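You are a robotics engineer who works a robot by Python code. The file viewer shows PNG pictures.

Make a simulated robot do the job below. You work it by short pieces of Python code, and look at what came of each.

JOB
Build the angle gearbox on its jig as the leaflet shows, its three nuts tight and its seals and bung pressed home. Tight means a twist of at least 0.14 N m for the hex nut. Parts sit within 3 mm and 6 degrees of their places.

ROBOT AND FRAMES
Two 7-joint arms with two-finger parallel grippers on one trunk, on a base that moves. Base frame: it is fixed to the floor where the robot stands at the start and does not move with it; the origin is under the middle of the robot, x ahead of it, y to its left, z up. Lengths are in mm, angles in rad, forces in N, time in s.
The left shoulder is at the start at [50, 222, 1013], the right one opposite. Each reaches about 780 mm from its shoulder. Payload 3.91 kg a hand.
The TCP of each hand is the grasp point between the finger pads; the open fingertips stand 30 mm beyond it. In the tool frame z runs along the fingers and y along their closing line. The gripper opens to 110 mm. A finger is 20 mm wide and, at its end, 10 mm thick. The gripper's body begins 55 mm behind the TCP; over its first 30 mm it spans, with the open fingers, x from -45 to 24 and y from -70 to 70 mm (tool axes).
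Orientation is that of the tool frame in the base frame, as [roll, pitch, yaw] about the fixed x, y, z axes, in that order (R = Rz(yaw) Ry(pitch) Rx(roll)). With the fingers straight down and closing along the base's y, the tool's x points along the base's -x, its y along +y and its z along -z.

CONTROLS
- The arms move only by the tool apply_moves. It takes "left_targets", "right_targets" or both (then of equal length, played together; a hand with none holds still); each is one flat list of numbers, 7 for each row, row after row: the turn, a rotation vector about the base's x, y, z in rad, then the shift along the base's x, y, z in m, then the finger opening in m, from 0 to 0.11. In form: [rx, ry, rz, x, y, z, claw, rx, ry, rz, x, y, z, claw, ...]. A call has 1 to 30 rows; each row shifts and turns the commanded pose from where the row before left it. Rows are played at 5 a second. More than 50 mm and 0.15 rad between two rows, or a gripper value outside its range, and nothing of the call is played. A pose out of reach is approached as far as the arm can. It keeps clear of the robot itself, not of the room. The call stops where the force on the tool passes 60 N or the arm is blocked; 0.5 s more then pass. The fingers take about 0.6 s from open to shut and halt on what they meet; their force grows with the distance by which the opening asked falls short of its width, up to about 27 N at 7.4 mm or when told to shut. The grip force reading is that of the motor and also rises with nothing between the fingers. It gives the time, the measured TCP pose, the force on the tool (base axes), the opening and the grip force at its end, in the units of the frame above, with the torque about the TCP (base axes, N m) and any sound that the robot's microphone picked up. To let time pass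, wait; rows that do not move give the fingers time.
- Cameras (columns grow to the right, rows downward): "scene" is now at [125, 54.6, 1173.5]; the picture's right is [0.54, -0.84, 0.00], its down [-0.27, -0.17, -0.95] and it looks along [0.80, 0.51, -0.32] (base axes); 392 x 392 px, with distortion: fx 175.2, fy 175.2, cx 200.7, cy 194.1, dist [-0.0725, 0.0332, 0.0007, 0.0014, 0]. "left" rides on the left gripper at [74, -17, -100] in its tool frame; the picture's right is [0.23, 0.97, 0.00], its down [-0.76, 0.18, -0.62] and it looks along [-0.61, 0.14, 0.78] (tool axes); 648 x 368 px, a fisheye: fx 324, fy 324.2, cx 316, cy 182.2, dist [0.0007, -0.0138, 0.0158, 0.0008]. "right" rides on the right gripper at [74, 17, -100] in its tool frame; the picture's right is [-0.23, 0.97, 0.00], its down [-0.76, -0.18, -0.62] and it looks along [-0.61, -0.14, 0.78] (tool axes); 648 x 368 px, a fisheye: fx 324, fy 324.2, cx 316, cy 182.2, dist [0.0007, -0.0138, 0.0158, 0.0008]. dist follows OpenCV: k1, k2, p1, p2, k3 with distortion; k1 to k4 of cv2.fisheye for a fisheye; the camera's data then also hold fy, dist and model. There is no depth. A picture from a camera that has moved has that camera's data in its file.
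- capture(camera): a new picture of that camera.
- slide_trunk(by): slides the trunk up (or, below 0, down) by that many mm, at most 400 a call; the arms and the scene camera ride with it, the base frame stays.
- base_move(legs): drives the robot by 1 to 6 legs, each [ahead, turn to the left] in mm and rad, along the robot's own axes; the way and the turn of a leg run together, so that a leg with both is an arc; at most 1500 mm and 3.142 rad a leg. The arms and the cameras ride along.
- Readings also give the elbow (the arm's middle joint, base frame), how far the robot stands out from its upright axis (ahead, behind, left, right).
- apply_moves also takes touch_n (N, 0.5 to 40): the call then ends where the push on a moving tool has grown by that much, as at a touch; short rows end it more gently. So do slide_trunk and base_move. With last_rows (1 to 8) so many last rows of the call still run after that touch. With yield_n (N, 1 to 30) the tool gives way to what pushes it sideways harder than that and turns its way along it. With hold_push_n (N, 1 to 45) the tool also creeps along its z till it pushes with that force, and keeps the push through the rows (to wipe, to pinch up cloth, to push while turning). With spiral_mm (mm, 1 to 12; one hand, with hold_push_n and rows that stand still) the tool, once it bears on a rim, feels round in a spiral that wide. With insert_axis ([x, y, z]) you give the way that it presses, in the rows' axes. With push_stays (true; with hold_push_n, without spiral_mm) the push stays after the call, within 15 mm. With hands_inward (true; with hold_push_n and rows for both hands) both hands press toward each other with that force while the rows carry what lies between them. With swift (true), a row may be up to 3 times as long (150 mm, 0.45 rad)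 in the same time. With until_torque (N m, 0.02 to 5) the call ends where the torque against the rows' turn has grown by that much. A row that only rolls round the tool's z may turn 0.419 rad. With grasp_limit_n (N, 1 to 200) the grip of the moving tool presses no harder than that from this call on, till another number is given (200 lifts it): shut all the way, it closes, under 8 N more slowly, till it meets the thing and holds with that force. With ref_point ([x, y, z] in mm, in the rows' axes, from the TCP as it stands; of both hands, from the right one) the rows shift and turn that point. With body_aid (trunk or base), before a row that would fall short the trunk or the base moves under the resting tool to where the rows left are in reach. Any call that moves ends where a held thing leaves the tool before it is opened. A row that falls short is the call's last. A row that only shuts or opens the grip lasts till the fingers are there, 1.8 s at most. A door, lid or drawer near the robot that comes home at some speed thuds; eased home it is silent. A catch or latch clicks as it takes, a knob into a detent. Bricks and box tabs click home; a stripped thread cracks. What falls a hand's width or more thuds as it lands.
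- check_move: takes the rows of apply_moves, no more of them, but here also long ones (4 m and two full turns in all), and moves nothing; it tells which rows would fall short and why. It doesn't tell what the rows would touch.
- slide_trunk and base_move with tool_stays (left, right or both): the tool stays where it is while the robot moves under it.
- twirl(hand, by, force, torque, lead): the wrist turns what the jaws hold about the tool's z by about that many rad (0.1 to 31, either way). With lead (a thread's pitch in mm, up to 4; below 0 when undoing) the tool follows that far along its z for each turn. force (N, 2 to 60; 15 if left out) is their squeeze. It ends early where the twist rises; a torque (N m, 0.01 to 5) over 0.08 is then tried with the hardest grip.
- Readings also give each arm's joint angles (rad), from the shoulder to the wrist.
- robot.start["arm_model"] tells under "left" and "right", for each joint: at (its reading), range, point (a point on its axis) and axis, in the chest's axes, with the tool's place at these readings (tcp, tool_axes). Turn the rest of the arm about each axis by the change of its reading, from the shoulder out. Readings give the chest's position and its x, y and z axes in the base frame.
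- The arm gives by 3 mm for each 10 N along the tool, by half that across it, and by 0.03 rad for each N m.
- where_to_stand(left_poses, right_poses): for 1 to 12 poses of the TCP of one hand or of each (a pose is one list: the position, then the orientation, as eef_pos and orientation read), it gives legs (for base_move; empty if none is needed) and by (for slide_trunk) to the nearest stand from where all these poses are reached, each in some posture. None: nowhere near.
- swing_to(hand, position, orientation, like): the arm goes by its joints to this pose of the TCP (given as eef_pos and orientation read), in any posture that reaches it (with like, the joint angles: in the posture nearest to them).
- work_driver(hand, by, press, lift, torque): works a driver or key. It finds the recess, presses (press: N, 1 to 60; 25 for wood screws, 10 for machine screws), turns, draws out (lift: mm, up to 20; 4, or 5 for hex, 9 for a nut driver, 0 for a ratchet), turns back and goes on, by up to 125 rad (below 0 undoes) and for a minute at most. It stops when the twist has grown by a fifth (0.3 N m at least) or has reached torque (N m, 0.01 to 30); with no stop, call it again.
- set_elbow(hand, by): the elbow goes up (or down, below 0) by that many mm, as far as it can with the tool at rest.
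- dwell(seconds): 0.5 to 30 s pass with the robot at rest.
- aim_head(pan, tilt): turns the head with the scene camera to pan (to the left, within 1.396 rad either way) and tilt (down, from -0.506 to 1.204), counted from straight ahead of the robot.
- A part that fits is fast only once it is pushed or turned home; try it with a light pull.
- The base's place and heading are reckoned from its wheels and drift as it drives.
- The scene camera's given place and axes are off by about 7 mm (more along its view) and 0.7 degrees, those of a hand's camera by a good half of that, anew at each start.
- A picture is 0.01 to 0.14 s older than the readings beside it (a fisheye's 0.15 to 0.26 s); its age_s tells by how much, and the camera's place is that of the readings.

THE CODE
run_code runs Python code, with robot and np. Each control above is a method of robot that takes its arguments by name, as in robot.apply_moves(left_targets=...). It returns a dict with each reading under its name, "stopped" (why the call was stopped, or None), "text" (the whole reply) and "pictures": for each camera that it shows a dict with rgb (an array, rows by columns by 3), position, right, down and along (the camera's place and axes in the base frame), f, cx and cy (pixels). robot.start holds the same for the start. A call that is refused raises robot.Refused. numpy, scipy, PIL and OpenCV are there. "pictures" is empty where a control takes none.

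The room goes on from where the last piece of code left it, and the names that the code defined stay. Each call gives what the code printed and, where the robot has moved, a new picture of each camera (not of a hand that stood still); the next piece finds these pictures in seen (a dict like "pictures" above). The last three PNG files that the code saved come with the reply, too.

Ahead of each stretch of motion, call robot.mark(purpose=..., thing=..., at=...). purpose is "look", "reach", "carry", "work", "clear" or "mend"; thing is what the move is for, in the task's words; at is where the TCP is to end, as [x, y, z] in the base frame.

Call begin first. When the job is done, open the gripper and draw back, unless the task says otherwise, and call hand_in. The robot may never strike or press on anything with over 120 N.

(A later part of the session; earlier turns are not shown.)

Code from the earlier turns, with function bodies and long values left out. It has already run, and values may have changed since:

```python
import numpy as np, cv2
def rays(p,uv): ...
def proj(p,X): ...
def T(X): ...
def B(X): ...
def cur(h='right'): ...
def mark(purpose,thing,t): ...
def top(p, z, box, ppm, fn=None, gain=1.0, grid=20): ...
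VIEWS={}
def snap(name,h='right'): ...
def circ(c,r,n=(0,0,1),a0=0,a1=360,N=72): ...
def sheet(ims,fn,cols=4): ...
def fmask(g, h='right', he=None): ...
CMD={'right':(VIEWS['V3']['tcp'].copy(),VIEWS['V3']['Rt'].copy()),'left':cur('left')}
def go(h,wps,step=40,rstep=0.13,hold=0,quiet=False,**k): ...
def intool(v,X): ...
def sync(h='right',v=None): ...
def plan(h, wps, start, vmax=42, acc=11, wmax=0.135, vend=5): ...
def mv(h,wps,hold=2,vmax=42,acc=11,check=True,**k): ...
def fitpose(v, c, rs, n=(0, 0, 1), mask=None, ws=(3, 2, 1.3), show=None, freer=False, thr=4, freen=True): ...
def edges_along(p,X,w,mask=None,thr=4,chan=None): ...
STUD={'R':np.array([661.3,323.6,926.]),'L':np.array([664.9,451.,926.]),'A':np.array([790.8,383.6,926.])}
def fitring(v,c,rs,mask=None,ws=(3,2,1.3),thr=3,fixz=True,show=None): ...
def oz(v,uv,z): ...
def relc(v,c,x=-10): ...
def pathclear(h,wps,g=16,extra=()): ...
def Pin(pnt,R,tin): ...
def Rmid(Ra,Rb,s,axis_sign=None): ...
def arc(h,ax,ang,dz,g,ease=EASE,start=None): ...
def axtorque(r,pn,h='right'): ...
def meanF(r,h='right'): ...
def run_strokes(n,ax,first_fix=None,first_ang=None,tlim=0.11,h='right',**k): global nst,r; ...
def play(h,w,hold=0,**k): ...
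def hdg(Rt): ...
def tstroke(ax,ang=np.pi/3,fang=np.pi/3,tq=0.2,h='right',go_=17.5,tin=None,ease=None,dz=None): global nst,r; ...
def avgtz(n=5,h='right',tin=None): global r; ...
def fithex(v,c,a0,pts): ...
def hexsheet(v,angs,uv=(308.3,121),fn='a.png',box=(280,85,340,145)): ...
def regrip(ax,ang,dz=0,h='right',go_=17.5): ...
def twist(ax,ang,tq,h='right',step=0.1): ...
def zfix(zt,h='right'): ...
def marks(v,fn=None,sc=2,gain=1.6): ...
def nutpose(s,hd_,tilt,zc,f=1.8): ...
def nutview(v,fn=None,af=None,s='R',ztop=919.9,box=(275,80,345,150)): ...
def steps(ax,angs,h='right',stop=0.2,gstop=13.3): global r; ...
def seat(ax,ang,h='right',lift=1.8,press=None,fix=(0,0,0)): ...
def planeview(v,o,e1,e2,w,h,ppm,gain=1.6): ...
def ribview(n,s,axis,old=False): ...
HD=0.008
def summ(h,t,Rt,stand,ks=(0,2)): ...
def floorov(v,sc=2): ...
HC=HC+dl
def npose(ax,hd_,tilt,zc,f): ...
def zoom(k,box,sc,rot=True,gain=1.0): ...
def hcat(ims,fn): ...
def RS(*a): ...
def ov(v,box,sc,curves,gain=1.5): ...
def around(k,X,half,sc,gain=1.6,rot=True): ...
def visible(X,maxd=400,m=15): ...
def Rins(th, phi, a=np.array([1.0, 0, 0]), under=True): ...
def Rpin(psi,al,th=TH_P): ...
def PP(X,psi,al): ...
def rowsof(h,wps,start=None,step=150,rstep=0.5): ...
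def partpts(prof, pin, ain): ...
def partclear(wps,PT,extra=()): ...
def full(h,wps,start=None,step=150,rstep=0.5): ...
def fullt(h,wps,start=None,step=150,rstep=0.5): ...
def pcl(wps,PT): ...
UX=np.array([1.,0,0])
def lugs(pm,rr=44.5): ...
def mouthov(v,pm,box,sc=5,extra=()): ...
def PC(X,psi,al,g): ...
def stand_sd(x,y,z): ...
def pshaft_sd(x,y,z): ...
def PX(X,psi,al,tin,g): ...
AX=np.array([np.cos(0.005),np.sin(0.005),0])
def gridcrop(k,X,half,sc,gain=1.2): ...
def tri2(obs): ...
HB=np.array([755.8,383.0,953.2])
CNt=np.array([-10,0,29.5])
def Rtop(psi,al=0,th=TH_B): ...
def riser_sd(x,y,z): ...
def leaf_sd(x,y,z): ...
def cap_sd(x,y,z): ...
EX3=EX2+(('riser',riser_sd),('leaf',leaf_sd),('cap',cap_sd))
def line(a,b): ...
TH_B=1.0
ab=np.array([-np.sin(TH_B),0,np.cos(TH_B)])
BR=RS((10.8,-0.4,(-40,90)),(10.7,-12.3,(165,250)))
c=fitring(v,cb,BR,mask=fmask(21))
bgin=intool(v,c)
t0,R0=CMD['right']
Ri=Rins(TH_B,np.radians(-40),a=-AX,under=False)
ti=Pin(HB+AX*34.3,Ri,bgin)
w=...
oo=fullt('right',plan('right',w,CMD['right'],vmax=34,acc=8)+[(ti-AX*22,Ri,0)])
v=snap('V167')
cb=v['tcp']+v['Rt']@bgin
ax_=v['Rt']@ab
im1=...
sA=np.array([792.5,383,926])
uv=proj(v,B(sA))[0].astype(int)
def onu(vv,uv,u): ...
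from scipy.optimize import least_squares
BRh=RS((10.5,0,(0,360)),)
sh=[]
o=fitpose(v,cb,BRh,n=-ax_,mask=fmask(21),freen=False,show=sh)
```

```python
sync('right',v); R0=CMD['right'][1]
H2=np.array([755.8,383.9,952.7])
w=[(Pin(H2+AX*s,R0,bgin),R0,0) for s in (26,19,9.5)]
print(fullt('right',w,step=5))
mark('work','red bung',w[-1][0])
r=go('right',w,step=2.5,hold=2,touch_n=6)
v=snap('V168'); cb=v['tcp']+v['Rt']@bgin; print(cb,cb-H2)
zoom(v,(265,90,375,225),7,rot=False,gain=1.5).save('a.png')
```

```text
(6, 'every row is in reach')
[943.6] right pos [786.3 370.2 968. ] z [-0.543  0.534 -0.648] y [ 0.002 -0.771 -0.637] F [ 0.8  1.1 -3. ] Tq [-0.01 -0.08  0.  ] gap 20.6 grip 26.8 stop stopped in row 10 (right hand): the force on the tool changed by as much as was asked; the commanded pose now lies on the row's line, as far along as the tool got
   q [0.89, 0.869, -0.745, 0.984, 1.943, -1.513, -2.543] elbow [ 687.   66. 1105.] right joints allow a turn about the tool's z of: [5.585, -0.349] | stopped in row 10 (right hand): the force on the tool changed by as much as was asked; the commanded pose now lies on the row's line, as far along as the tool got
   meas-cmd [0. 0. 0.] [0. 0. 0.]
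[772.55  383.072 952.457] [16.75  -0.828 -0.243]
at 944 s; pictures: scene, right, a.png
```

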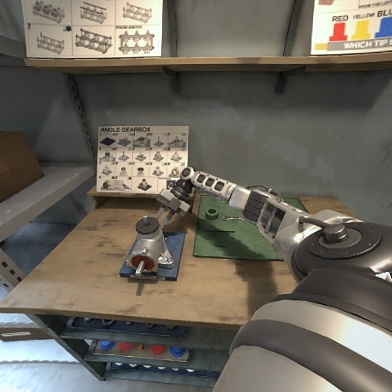

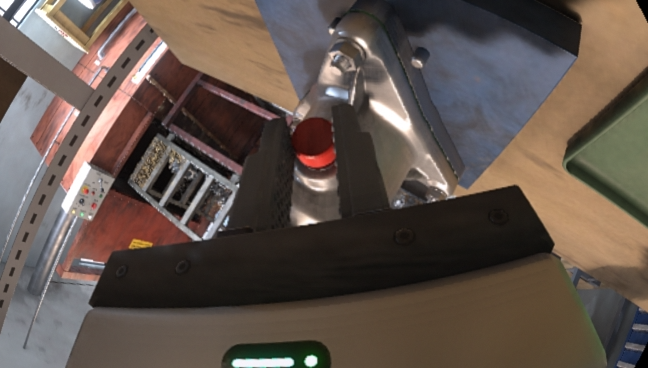

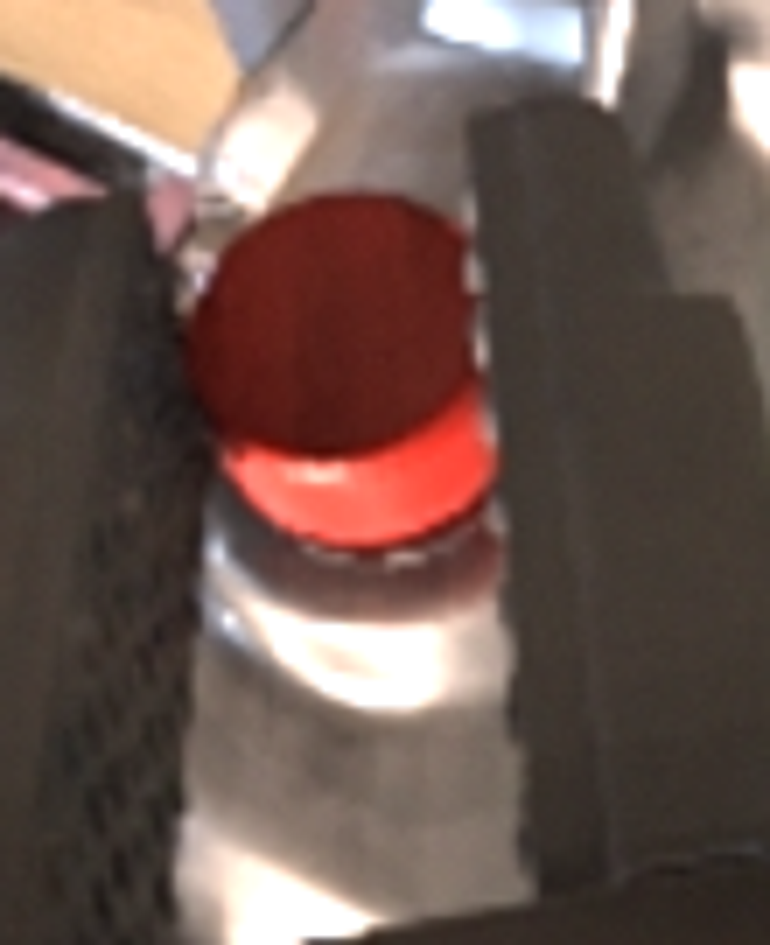

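```python
t0,R0=CMD['right']
w=[(t0-AX*1.0+[0,0.4,-1.0],R0,0),(t0-AX*7.5+[0,0.4,-1.0],R0,0)]
r=go('right',w,step=1.5,hold=3,touch_n=9)
v=snap('V169'); cb=v['tcp']+v['Rt']@bgin; print(cb,cb-H2)
hcat([zoom(k,(265,90,375,225),6,rot=False,gain=1.5) for k in ('V168','V169')],'a.png')
```

```text
[945.4] right pos [786.2 369.  968.3] z [-0.536  0.546 -0.644] y [-0.004 -0.764 -0.645] F [ 2.8  1.5 -0.2] Tq [ 0.01 -0.04 -0.07] gap 20.6 grip 27.2 stop stopped in row 6 (right hand): the force on the tool changed by as much as was asked; the commanded pose now lies on the row's line, as far along as the tool got
   q [0.876, 0.876, -0.737, 1.004, 1.946, -1.499, -2.539] elbow [ 685.   63. 1102.] right joints allow a turn about the tool's z of: [5.585, -0.349] | stopped in row 6 (right hand): the force on the tool changed by as much as was asked; the commanded pose now lies on the row's line, as far along as the tool got
   meas-cmd [0. 0. 0.] [0. 0. 0.]
[771.08  382.71  952.511] [15.28  -1.19  -0.189]
at 945 s; pictures: scene, a.png
```

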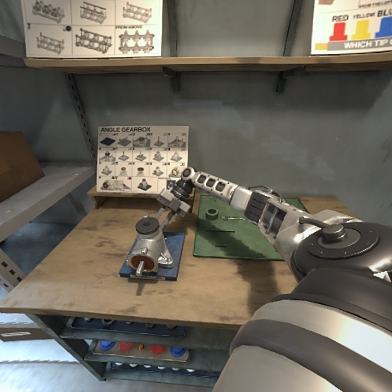

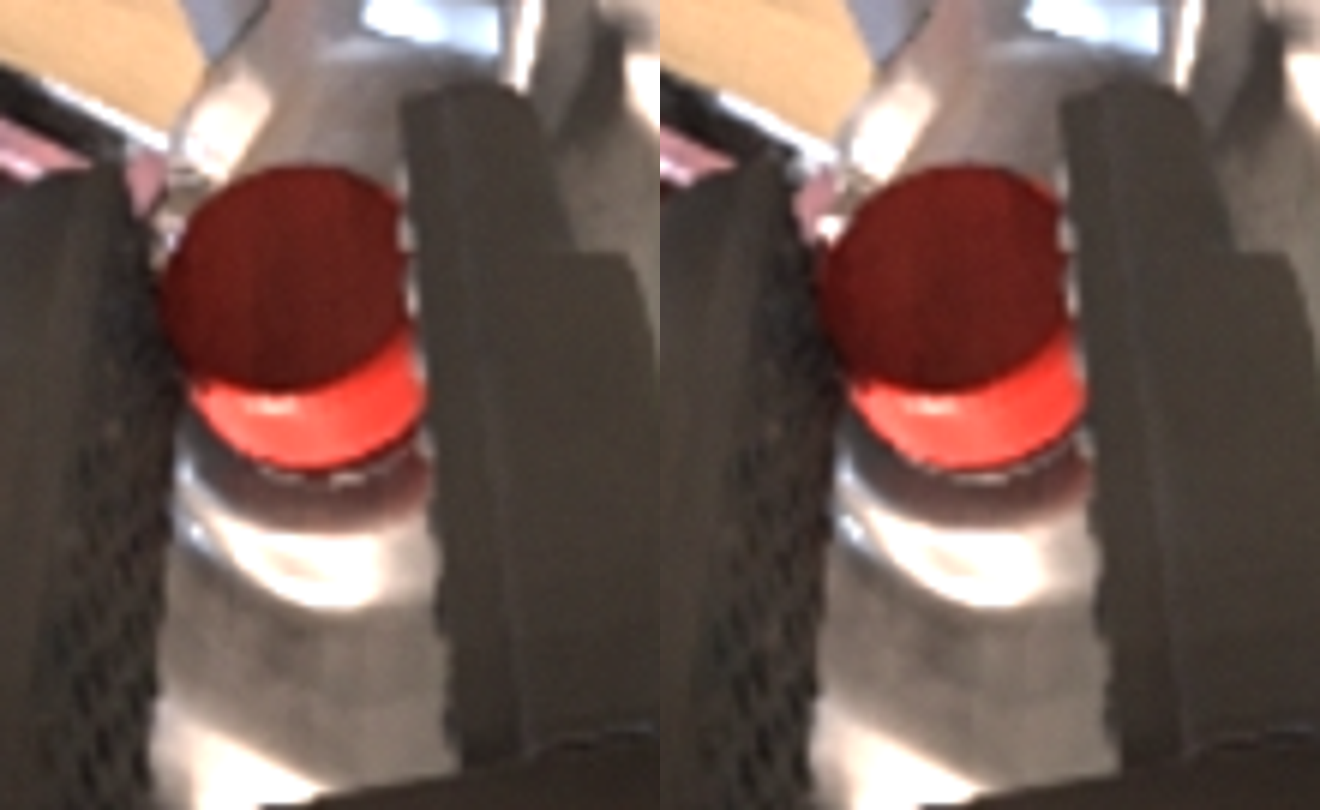

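```python
ims=[]
fits={}
for k in ('V167','V168','V169'):
    vv=VIEWS[k]; cbk=vv['tcp']+vv['Rt']@bgin; axk=vv['Rt']@ab
    print(k,np.round(cbk,1),np.round(axk,3),np.round(T(np.array(vv['position'])),1))
    for u in (754,756,758):
        X=circ(np.array([u,383.8,952.0]),15.6,UX,0,360,180); uv=proj(vv,B(X))
        m=(uv[:,1]>uv[:,1].mean()+3)&(uv[:,0]<333)
        E=edges_along(vv,X[m],3.0) if False else None
    ims.append(ov(vv,(285,140,350,205),9,[(circ(np.array([756.3,383.8,951.9]),15.6,UX),'lime'),(circ(np.array([756.3,383.8,952.4]),8.8,UX),'yellow'),(circ(cbk+12.3*axk,10.7,axk),'white'),(circ(cbk+20.3*axk,6.7,axk),'magenta')],gain=1.4))
sheet(ims,'a.png',cols=3)
sheet([ov(VIEWS[k],(285,140,350,205),9,[],gain=1.6) for k in ('V167','V168','V169')],'b.png',cols=3)
```

```text
V167 [791.  384.2 952.9] [-1.    -0.006  0.004] [925.3 325.7 993.4]
V168 [772.5 383.1 952.5] [-1.    -0.003  0.001] [906.6 324.4 993.6]
V169 [771.1 382.7 952.5] [-1.     0.004 -0.002] [904.6 322.7 993.4]
at 945 s; pictures: a.png, b.png
```

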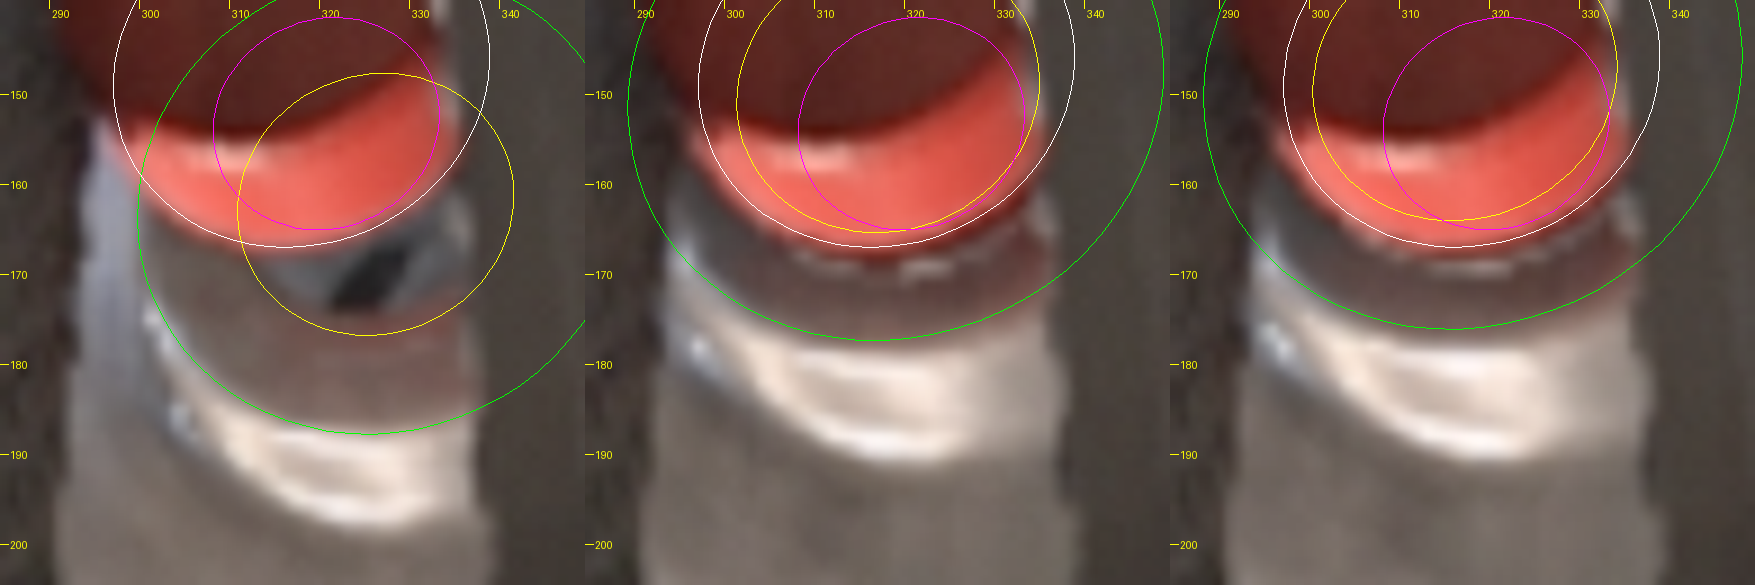

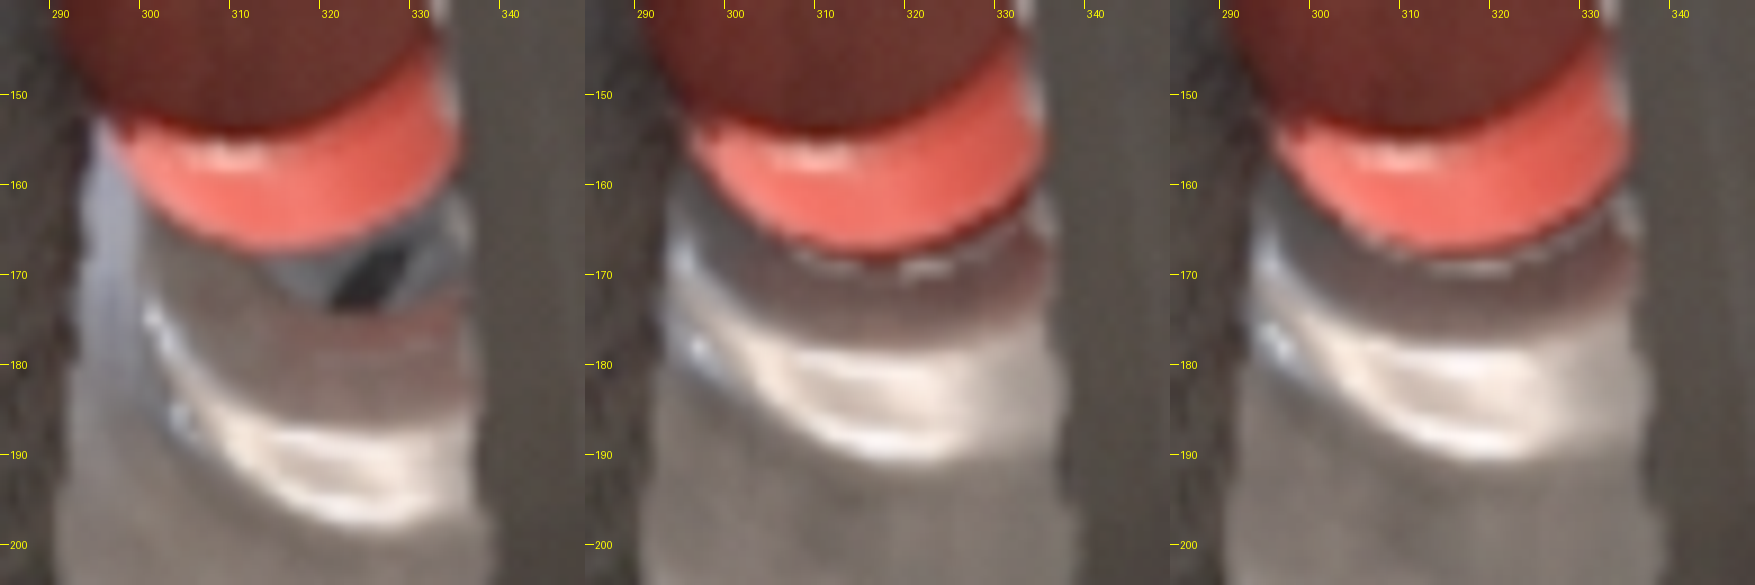

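```python
ims=[]
for k in ('V73','V109','V113','V84','V168','V169'):
    vv=VIEWS[k]; uv=proj(vv,B(np.array([791,383.5,926.])))[0].astype(int)
    ims.append(ov(vv,(uv[0]-22,uv[1]-22,uv[0]+22,uv[1]+22),11,[(circ(np.array([792.5,383,926.]),3.4),'red')],gain=1.0))
sheet(ims,'a.png',cols=3)
ims=[]
for k in ('V84','V96','V114'):
    vv=VIEWS[k]; uv=proj(vv,B(np.array([755,384,953.])))[0].astype(int)
    ims.append(ov(vv,(uv[0]-35,uv[1]-40,uv[0]+35,uv[1]+40),7,[(circ(np.array([755.5,384,953.]),15.6,UX),'red'),(circ(np.array([757.5,384,953.]),15.6,UX),'cyan')],gain=1.0))
sheet(ims,'b.png',cols=3)
```

```text
at 945 s; pictures: a.png, b.png
```

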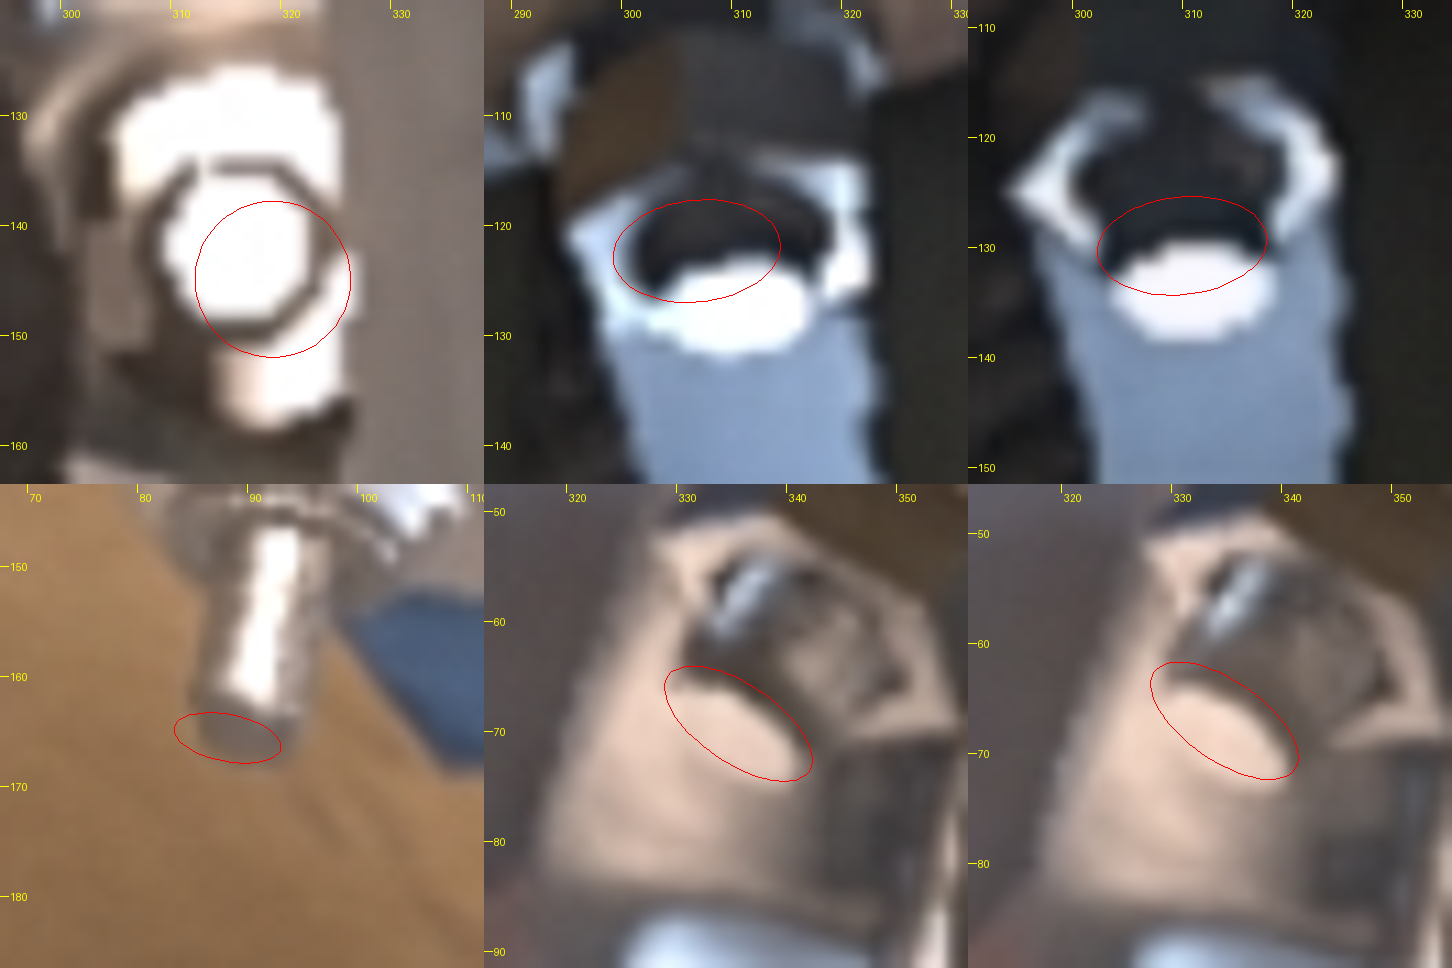

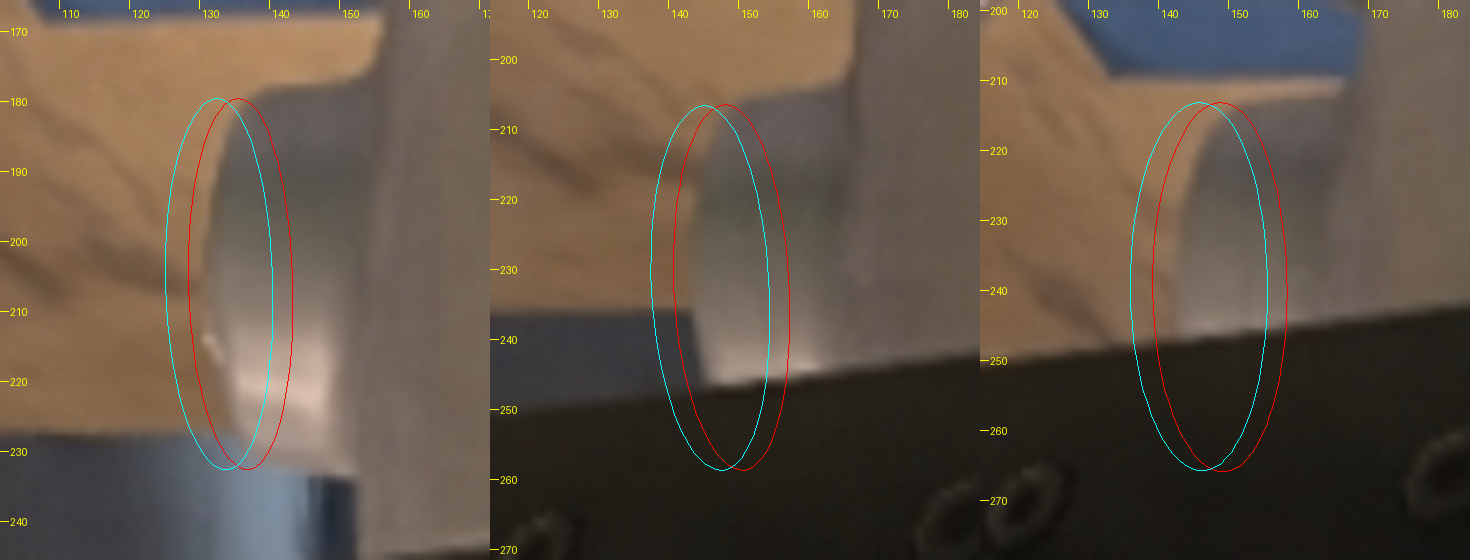

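```python
t0,R0=CMD['right']
r=go('right',[(t0-AX*3.0+[0,0.5,0],R0,0)],step=1.0,hold=4)
print(meanF(r))
v=snap('V170'); cb=v['tcp']+v['Rt']@bgin; print(cb,cb-H2)
sheet([ov(VIEWS[k],(285,105,350,205),7,[],gain=1.6) for k in ('V168','V169','V170')],'b.png',cols=3)
```

```text
[947.0] right pos [786.2 369.  968.1] z [-0.542  0.544 -0.64 ] y [-0.002 -0.763 -0.647] F [5.6 1.1 1.3] Tq [ 0.04 -0.05 -0.12] gap 20.6 grip 26.6 stop None
   q [0.876, 0.873, -0.735, 0.997, 1.95, -1.504, -2.543] elbow [ 685.   63. 1102.] right_mean force: [6.05, 3.05, 1.4] | right joints allow a turn about the tool's z of: [5.585, -0.349]
   meas-cmd [ 3.  -0.5 -0.2] [2. 4. 6.]
[6.745 0.642 1.4  ]
[771.613 383.535 952.862] [15.813 -0.365  0.162]
at 947 s; pictures: scene, b.png
```

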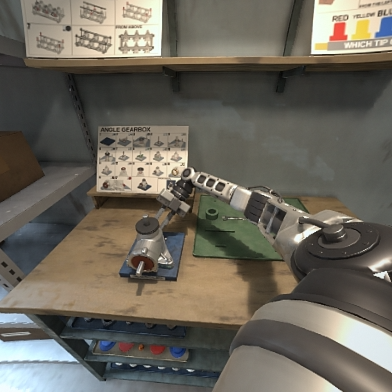

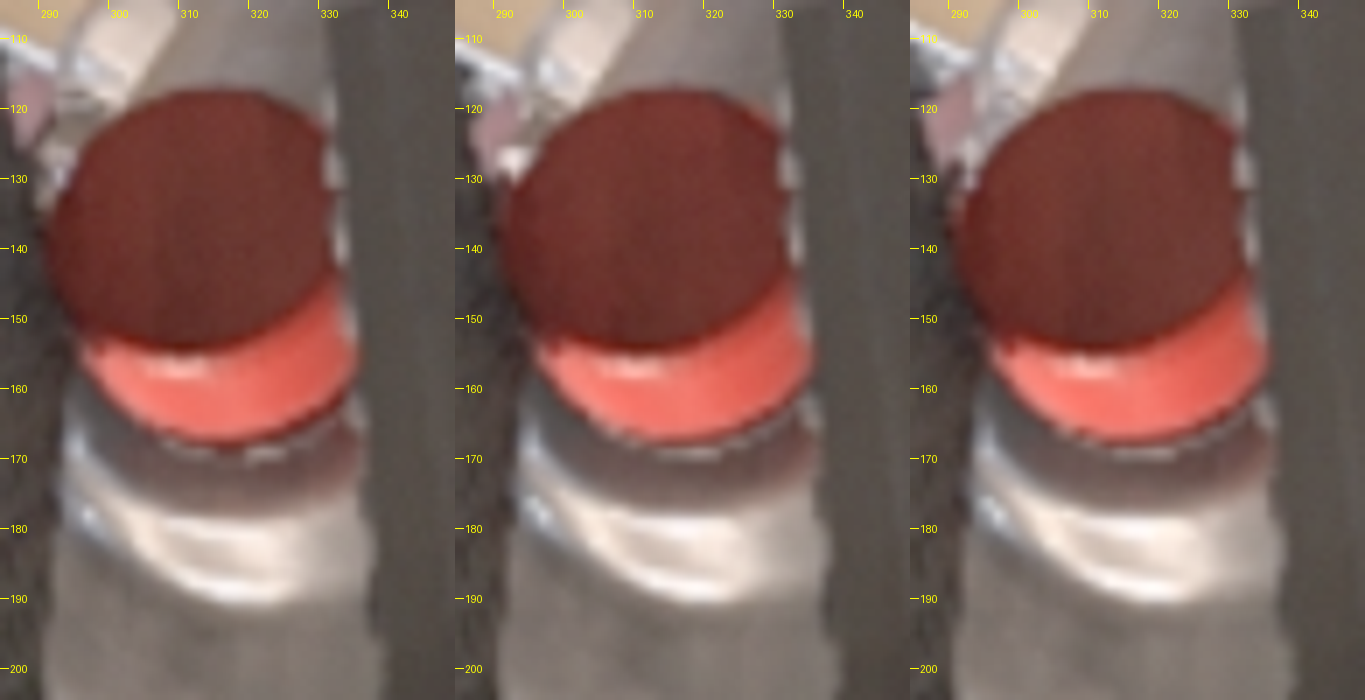

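```python
t0,R0=CMD['right']
r=go('right',[(t0-AX*2.7+[0,0,0.2],R0,0)],step=0.9,hold=4)
print(meanF(r))
v=snap('V171'); cb=v['tcp']+v['Rt']@bgin; print(cb,cb-H2)
sheet([ov(VIEWS[k],(285,105,350,205),7,[],gain=1.6) for k in ('V168','V170','V171')],'b.png',cols=3)
```

```text
[948.7] right pos [785.  369.4 966.8] z [-0.536  0.547 -0.643] y [-0.005 -0.764 -0.645] F [11.2  1.5  0.3] Tq [ 0.07 -0.18 -0.18] gap 20.6 grip 27.0 stop None
   q [0.867, 0.881, -0.731, 1.019, 1.946, -1.494, -2.531] elbow [ 686.   61. 1107.] right_mean force: [9.59, 4.41, -0.58] | right joints allow a turn about the tool's z of: [5.585, -0.524]
   meas-cmd [ 4.5  0.  -1.7] [-0.  1. -1.]
[10.537  0.623 -0.58 ]
[770.882 383.059 952.671] [15.082 -0.841 -0.029]
at 949 s; pictures: scene, b.png
```

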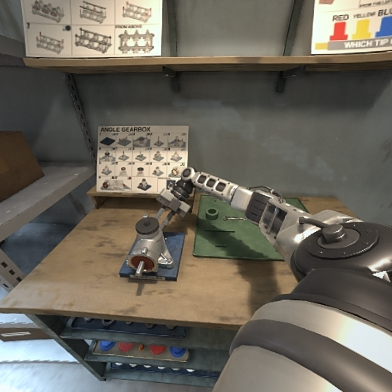

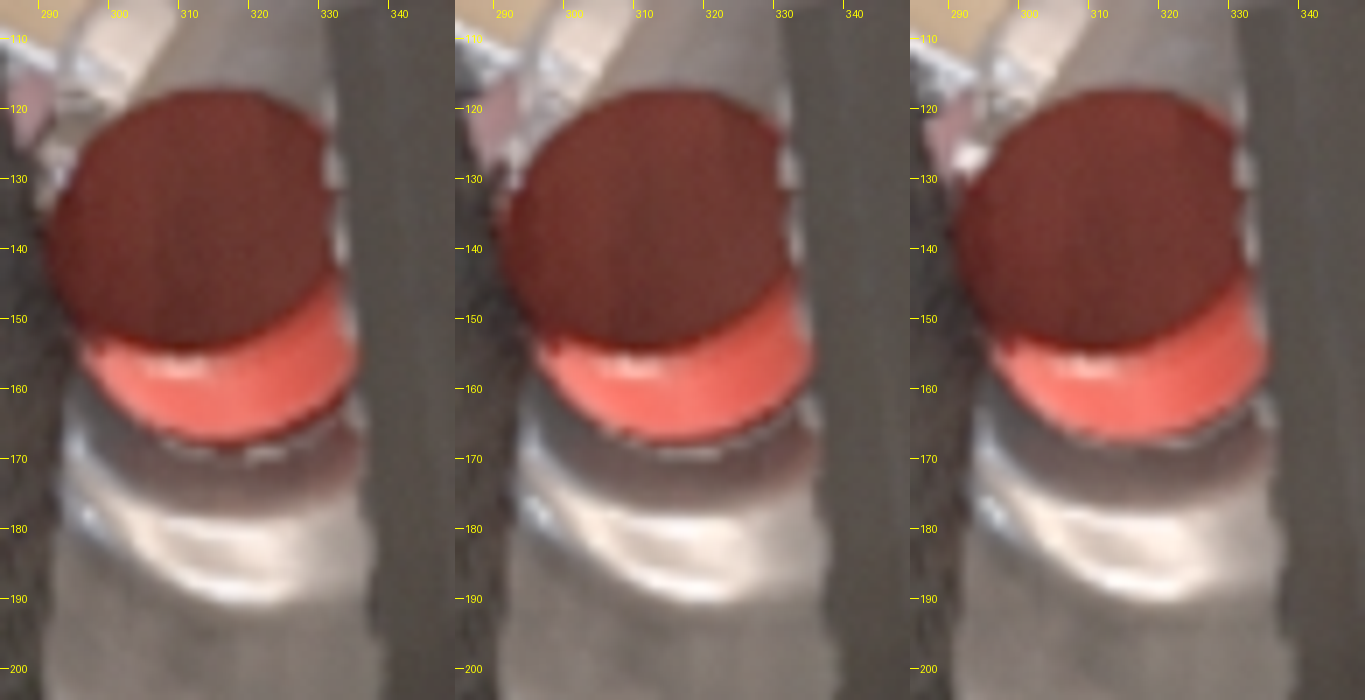

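```python
t0,R0=CMD['right']
r=go('right',[(t0-AX*2.4+[0,0,-0.9],R0,0)],step=0.8,hold=4)
print(meanF(r))
v=snap('V172'); cb=v['tcp']+v['Rt']@bgin; print(cb,cb-H2)
sheet([ov(VIEWS[k],(285,105,350,205),7,[],gain=1.6) for k in ('V170','V171','V172')],'b.png',cols=3)
```

```text
[950.4] right pos [779.6 369.7 967.4] z [-0.539  0.546 -0.641] y [-0.005 -0.763 -0.646] F [ 8.6 -0.1  0.6] Tq [ 0.01 -0.06 -0.12] gap 20.6 grip 27.0 stop None
   q [0.86, 0.883, -0.73, 1.033, 1.951, -1.491, -2.525] elbow [ 682.   58. 1102.] right_mean force: [7.84, 2.66, 0.7] | right joints allow a turn about the tool's z of: [5.585, -0.524] | heard: snap
   meas-cmd [ 1.5  0.3 -0.2] [1. 4. 2.]
[ 8.271 -0.372  0.7  ]
[766.298 383.625 952.498] [10.498 -0.275 -0.202]
at 950 s; pictures: scene, right, b.png
```

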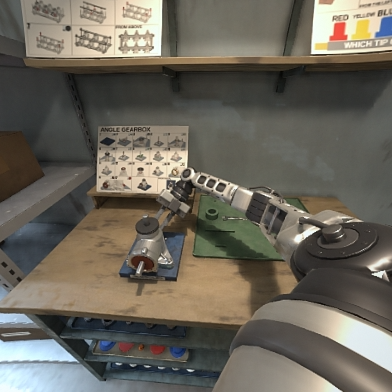

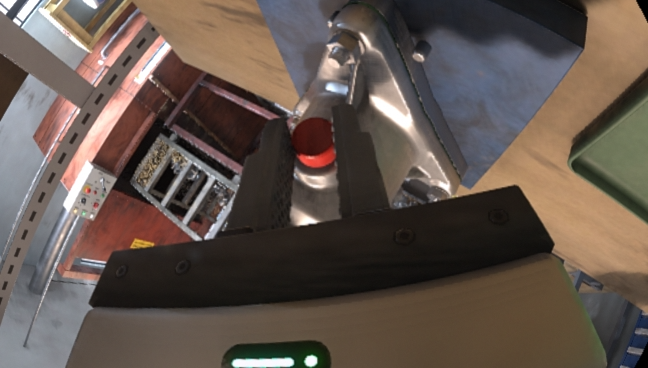

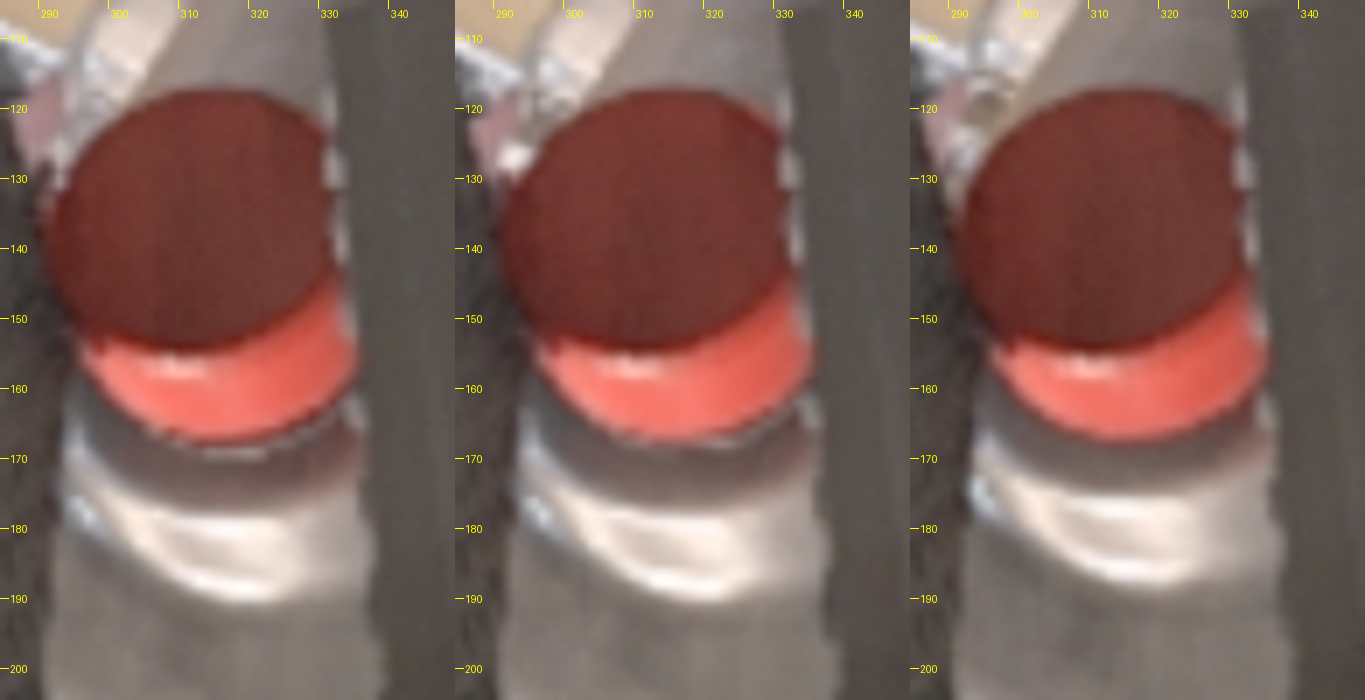

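```python
t0,R0=CMD['right']
r=go('right',[(t0+AX*5.3,R0,0)],step=1.8,hold=3)
print(meanF(r))
v=snap('V173'); cb=v['tcp']+v['Rt']@bgin; print(cb,cb-H2)
sheet([ov(VIEWS[k],(285,105,350,205),7,[],gain=1.6) for k in ('V172','V173')],'b.png',cols=2)
```

```text
[951.7] right pos [779.9 370.1 967.1] z [-0.55   0.538 -0.639] y [ 0.001 -0.765 -0.644] F [-1.3 -2.1  1.6] Tq [-0.04  0.05  0.03] gap 20.6 grip 27.1 stop None
   q [0.874, 0.867, -0.735, 1.0, 1.95, -1.513, -2.541] elbow [ 686.   63. 1104.] right_mean force: [0.21, -2.9, 2.06] | right joints allow a turn about the tool's z of: [5.585, -0.349]
   meas-cmd [-3.5  0.7 -0.5] [-1. 10. 15.]
[-0.858 -2.778  2.06 ]
[765.668 383.709 951.62 ] [ 9.868 -0.191 -1.08 ]
at 952 s; pictures: scene, b.png
```

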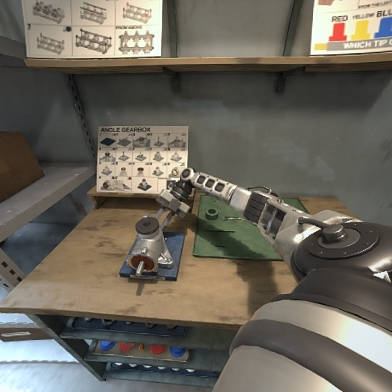

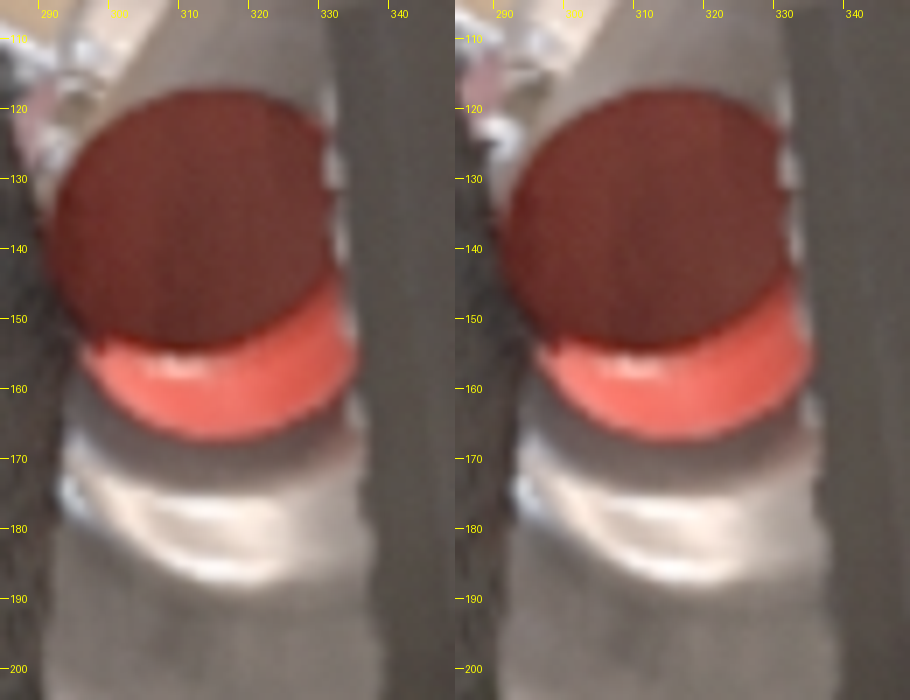

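```python
ks=['P1','V6','V8','V15','V46','V120']
ims=[]
for k in ks:
    try: ims.append(top(VIEWS[k],888,(610,840,275,495),2.6,gain=1.3))
    except Exception as e: print(k,e)
sheet(ims,'a.png',cols=3)
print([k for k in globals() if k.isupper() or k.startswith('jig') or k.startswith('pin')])
print(STUD, HC, HD)
zoom('V173',(250,0,600,210),4,rot=False,gain=1.5).save('b.png')
```

```text
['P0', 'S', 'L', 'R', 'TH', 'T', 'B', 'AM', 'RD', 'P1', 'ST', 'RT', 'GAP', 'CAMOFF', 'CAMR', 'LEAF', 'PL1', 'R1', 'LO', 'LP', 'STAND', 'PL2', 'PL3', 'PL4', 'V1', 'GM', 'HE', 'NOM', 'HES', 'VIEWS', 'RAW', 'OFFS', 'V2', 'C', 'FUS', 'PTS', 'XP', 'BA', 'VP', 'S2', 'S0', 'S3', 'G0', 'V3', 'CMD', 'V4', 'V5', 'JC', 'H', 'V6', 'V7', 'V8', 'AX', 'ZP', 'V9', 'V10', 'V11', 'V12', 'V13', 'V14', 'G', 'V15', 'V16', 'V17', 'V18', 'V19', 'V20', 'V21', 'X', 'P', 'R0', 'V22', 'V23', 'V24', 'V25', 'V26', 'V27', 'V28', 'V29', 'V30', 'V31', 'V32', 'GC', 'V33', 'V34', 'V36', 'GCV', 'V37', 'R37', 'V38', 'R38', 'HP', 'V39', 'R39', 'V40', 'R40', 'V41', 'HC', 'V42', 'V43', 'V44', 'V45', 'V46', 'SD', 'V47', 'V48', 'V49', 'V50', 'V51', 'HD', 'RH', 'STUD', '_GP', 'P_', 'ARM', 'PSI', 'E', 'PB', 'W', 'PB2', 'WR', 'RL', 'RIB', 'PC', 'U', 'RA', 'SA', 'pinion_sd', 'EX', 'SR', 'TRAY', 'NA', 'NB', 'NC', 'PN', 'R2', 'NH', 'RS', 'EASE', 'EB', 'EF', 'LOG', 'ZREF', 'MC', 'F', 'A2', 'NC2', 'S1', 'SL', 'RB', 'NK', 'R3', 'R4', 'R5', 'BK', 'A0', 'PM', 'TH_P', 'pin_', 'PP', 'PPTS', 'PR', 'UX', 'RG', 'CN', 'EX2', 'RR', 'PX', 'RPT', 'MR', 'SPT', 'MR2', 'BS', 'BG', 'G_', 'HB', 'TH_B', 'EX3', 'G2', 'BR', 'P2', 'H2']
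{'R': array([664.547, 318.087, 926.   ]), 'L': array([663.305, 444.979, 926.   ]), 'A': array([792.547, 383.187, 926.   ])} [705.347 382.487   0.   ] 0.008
at 952 s; pictures: a.png, b.png
```

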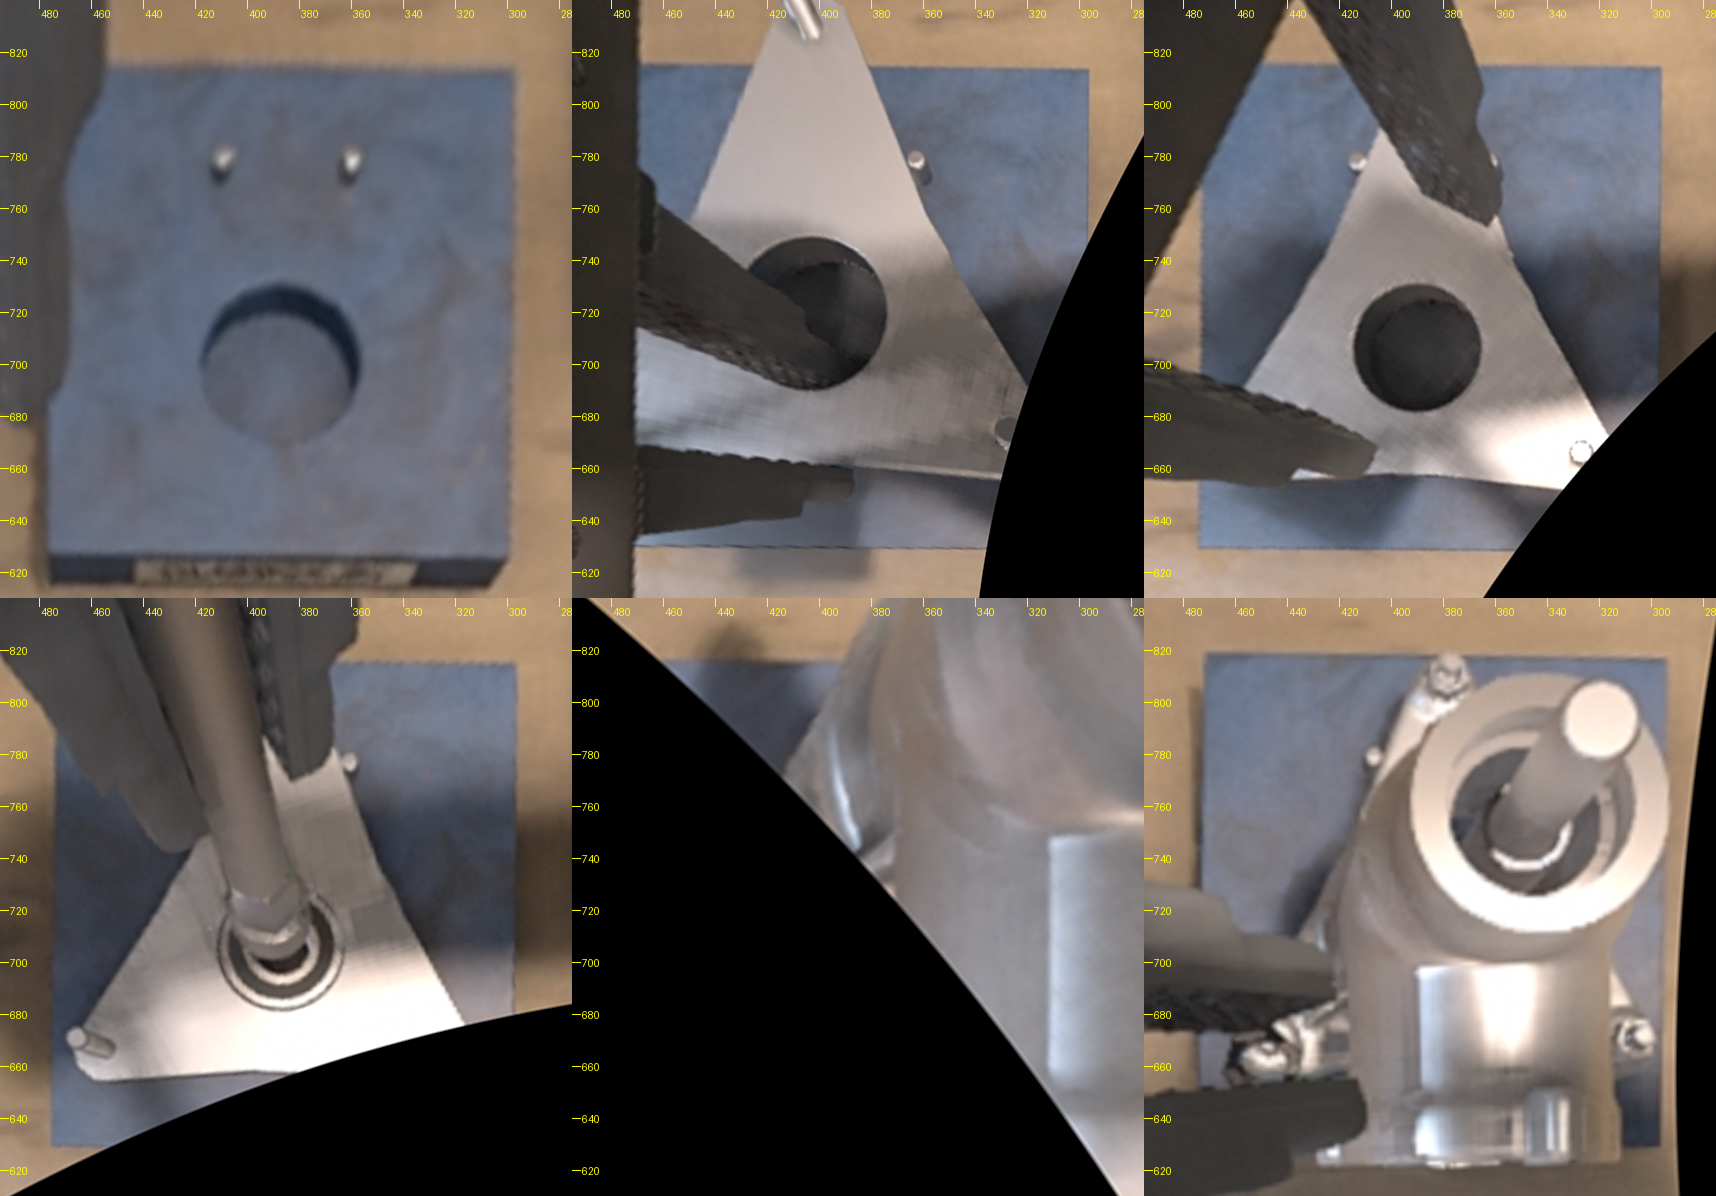

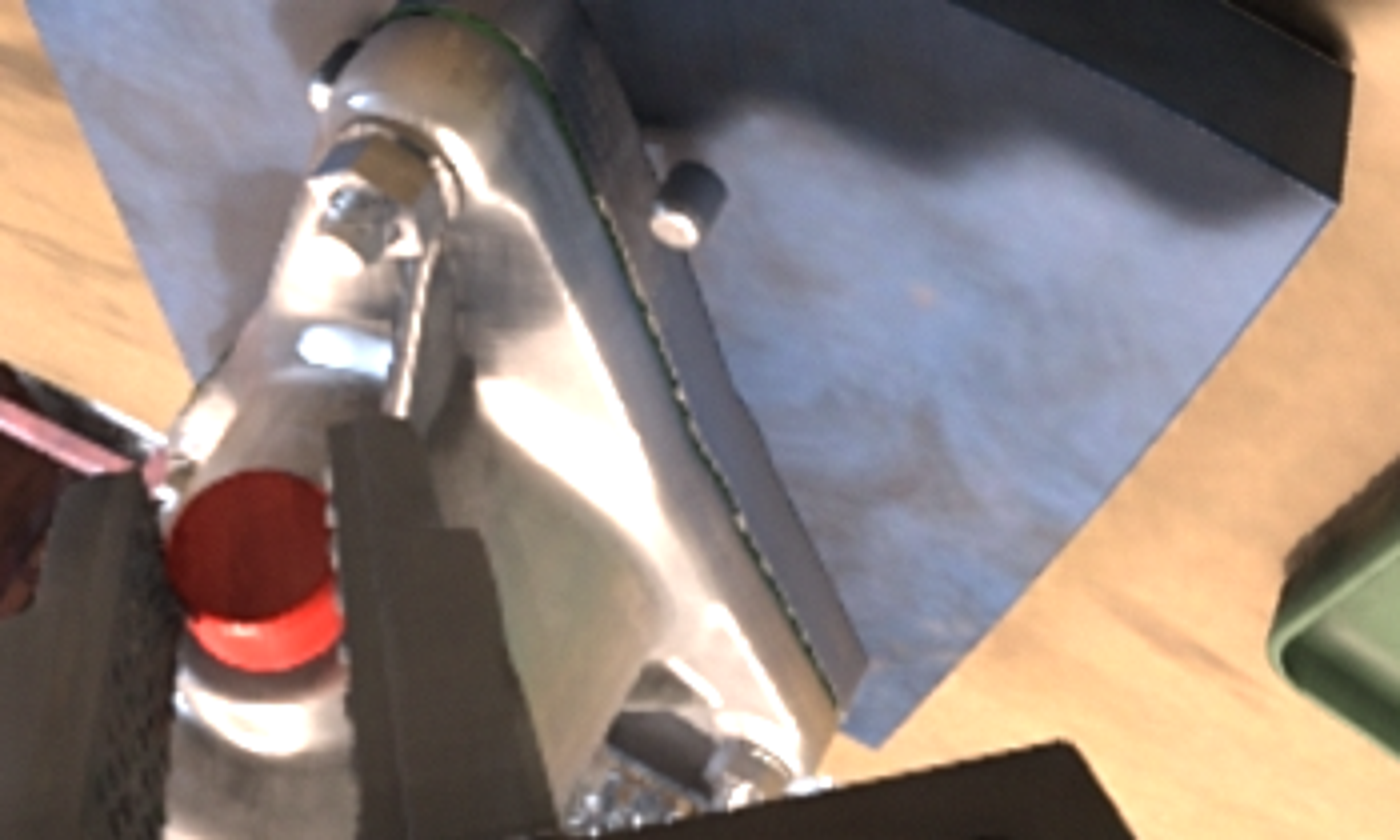

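```python
print(oz(VIEWS['V173'],(584.5,51.3),885), oz(VIEWS['V167'],(560,79),885))
tm,Rm_=cur(); t0,R0=CMD['right']
t1=t0+np.array([-0.8,-1.0,0.8])
Re=Rmid(R0,Rtop(60,0,0.5),0.45)
w=[(t1-R0[:,2]*30+[6,0,0],R0,40),(np.array([840,290,1050.]),Rmid(R0,Re,0.6),90),(np.array([835,215,1095.]),Re,110)]
pathclear('right',w,50,EX3)
oo=fullt('right',plan('right',w,CMD['right'],vmax=30,acc=8)); print(oo); assert 'every row' in oo[1]
mark('clear','red bung',w[-1][0])
r=go('right',[(t1,R0,29)],hold=0,quiet=True)
r=mv('right',w,hold=3,vmax=30,acc=8)
v=snap('V174')
```

```text
[816.195 292.081 885.   ] [818.846 292.93  885.   ]
clear [(11.1, 'boss', 'f2'), (38.8, 'boss', 'f2'), (96.8, 'neck', 'f2')]
(10, 'every row is in reach')
[955.2] right pos [ 833.2  219.  1093.6] z [-0.244  0.419 -0.875] y [ 0.508 -0.713 -0.483] F [0.  0.1 1.4] Tq [ 0.    0.01 -0.03] gap 107.6 grip 0.1 stop None
   q [0.88, 1.367, -0.623, 1.395, 1.871, -1.627, -2.829] elbow [ 678.  -60. 1197.] right_mean force: [-0.25, -0.29, -0.25] | right joints allow a turn about the tool's z of: [5.76, -0.175]
   meas-cmd [-1.8  4.  -1.4] [-15.   5.  10.]
at 955 s; pictures: scene, right
```

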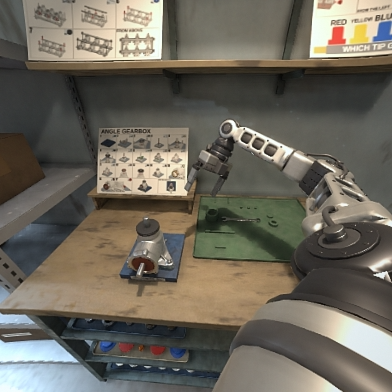

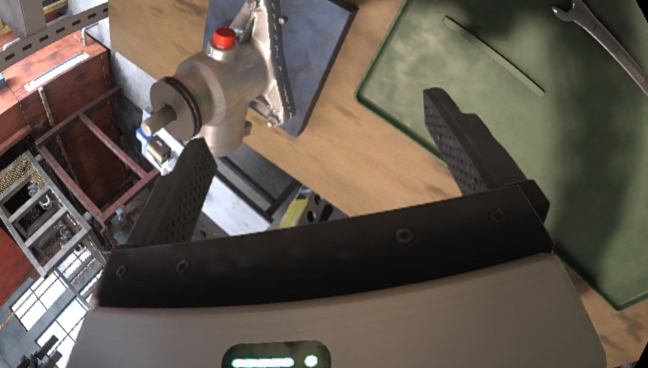

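```python
zoom(v,(125,0,365,175),6,rot=False,gain=1.5).save('a.png')
sc=robot.capture(camera='scene')['pictures']['scene']
zoom(sc,(105,185,320,295),7,rot=False,gain=1.3).save('b.png')
print(oz(v,(359,9),885),oz(v,(300,137),885))
```

```text
[823.658 285.229 885.   ] [632.593 289.891 885.   ]
at 955 s; pictures: a.png, b.png
```

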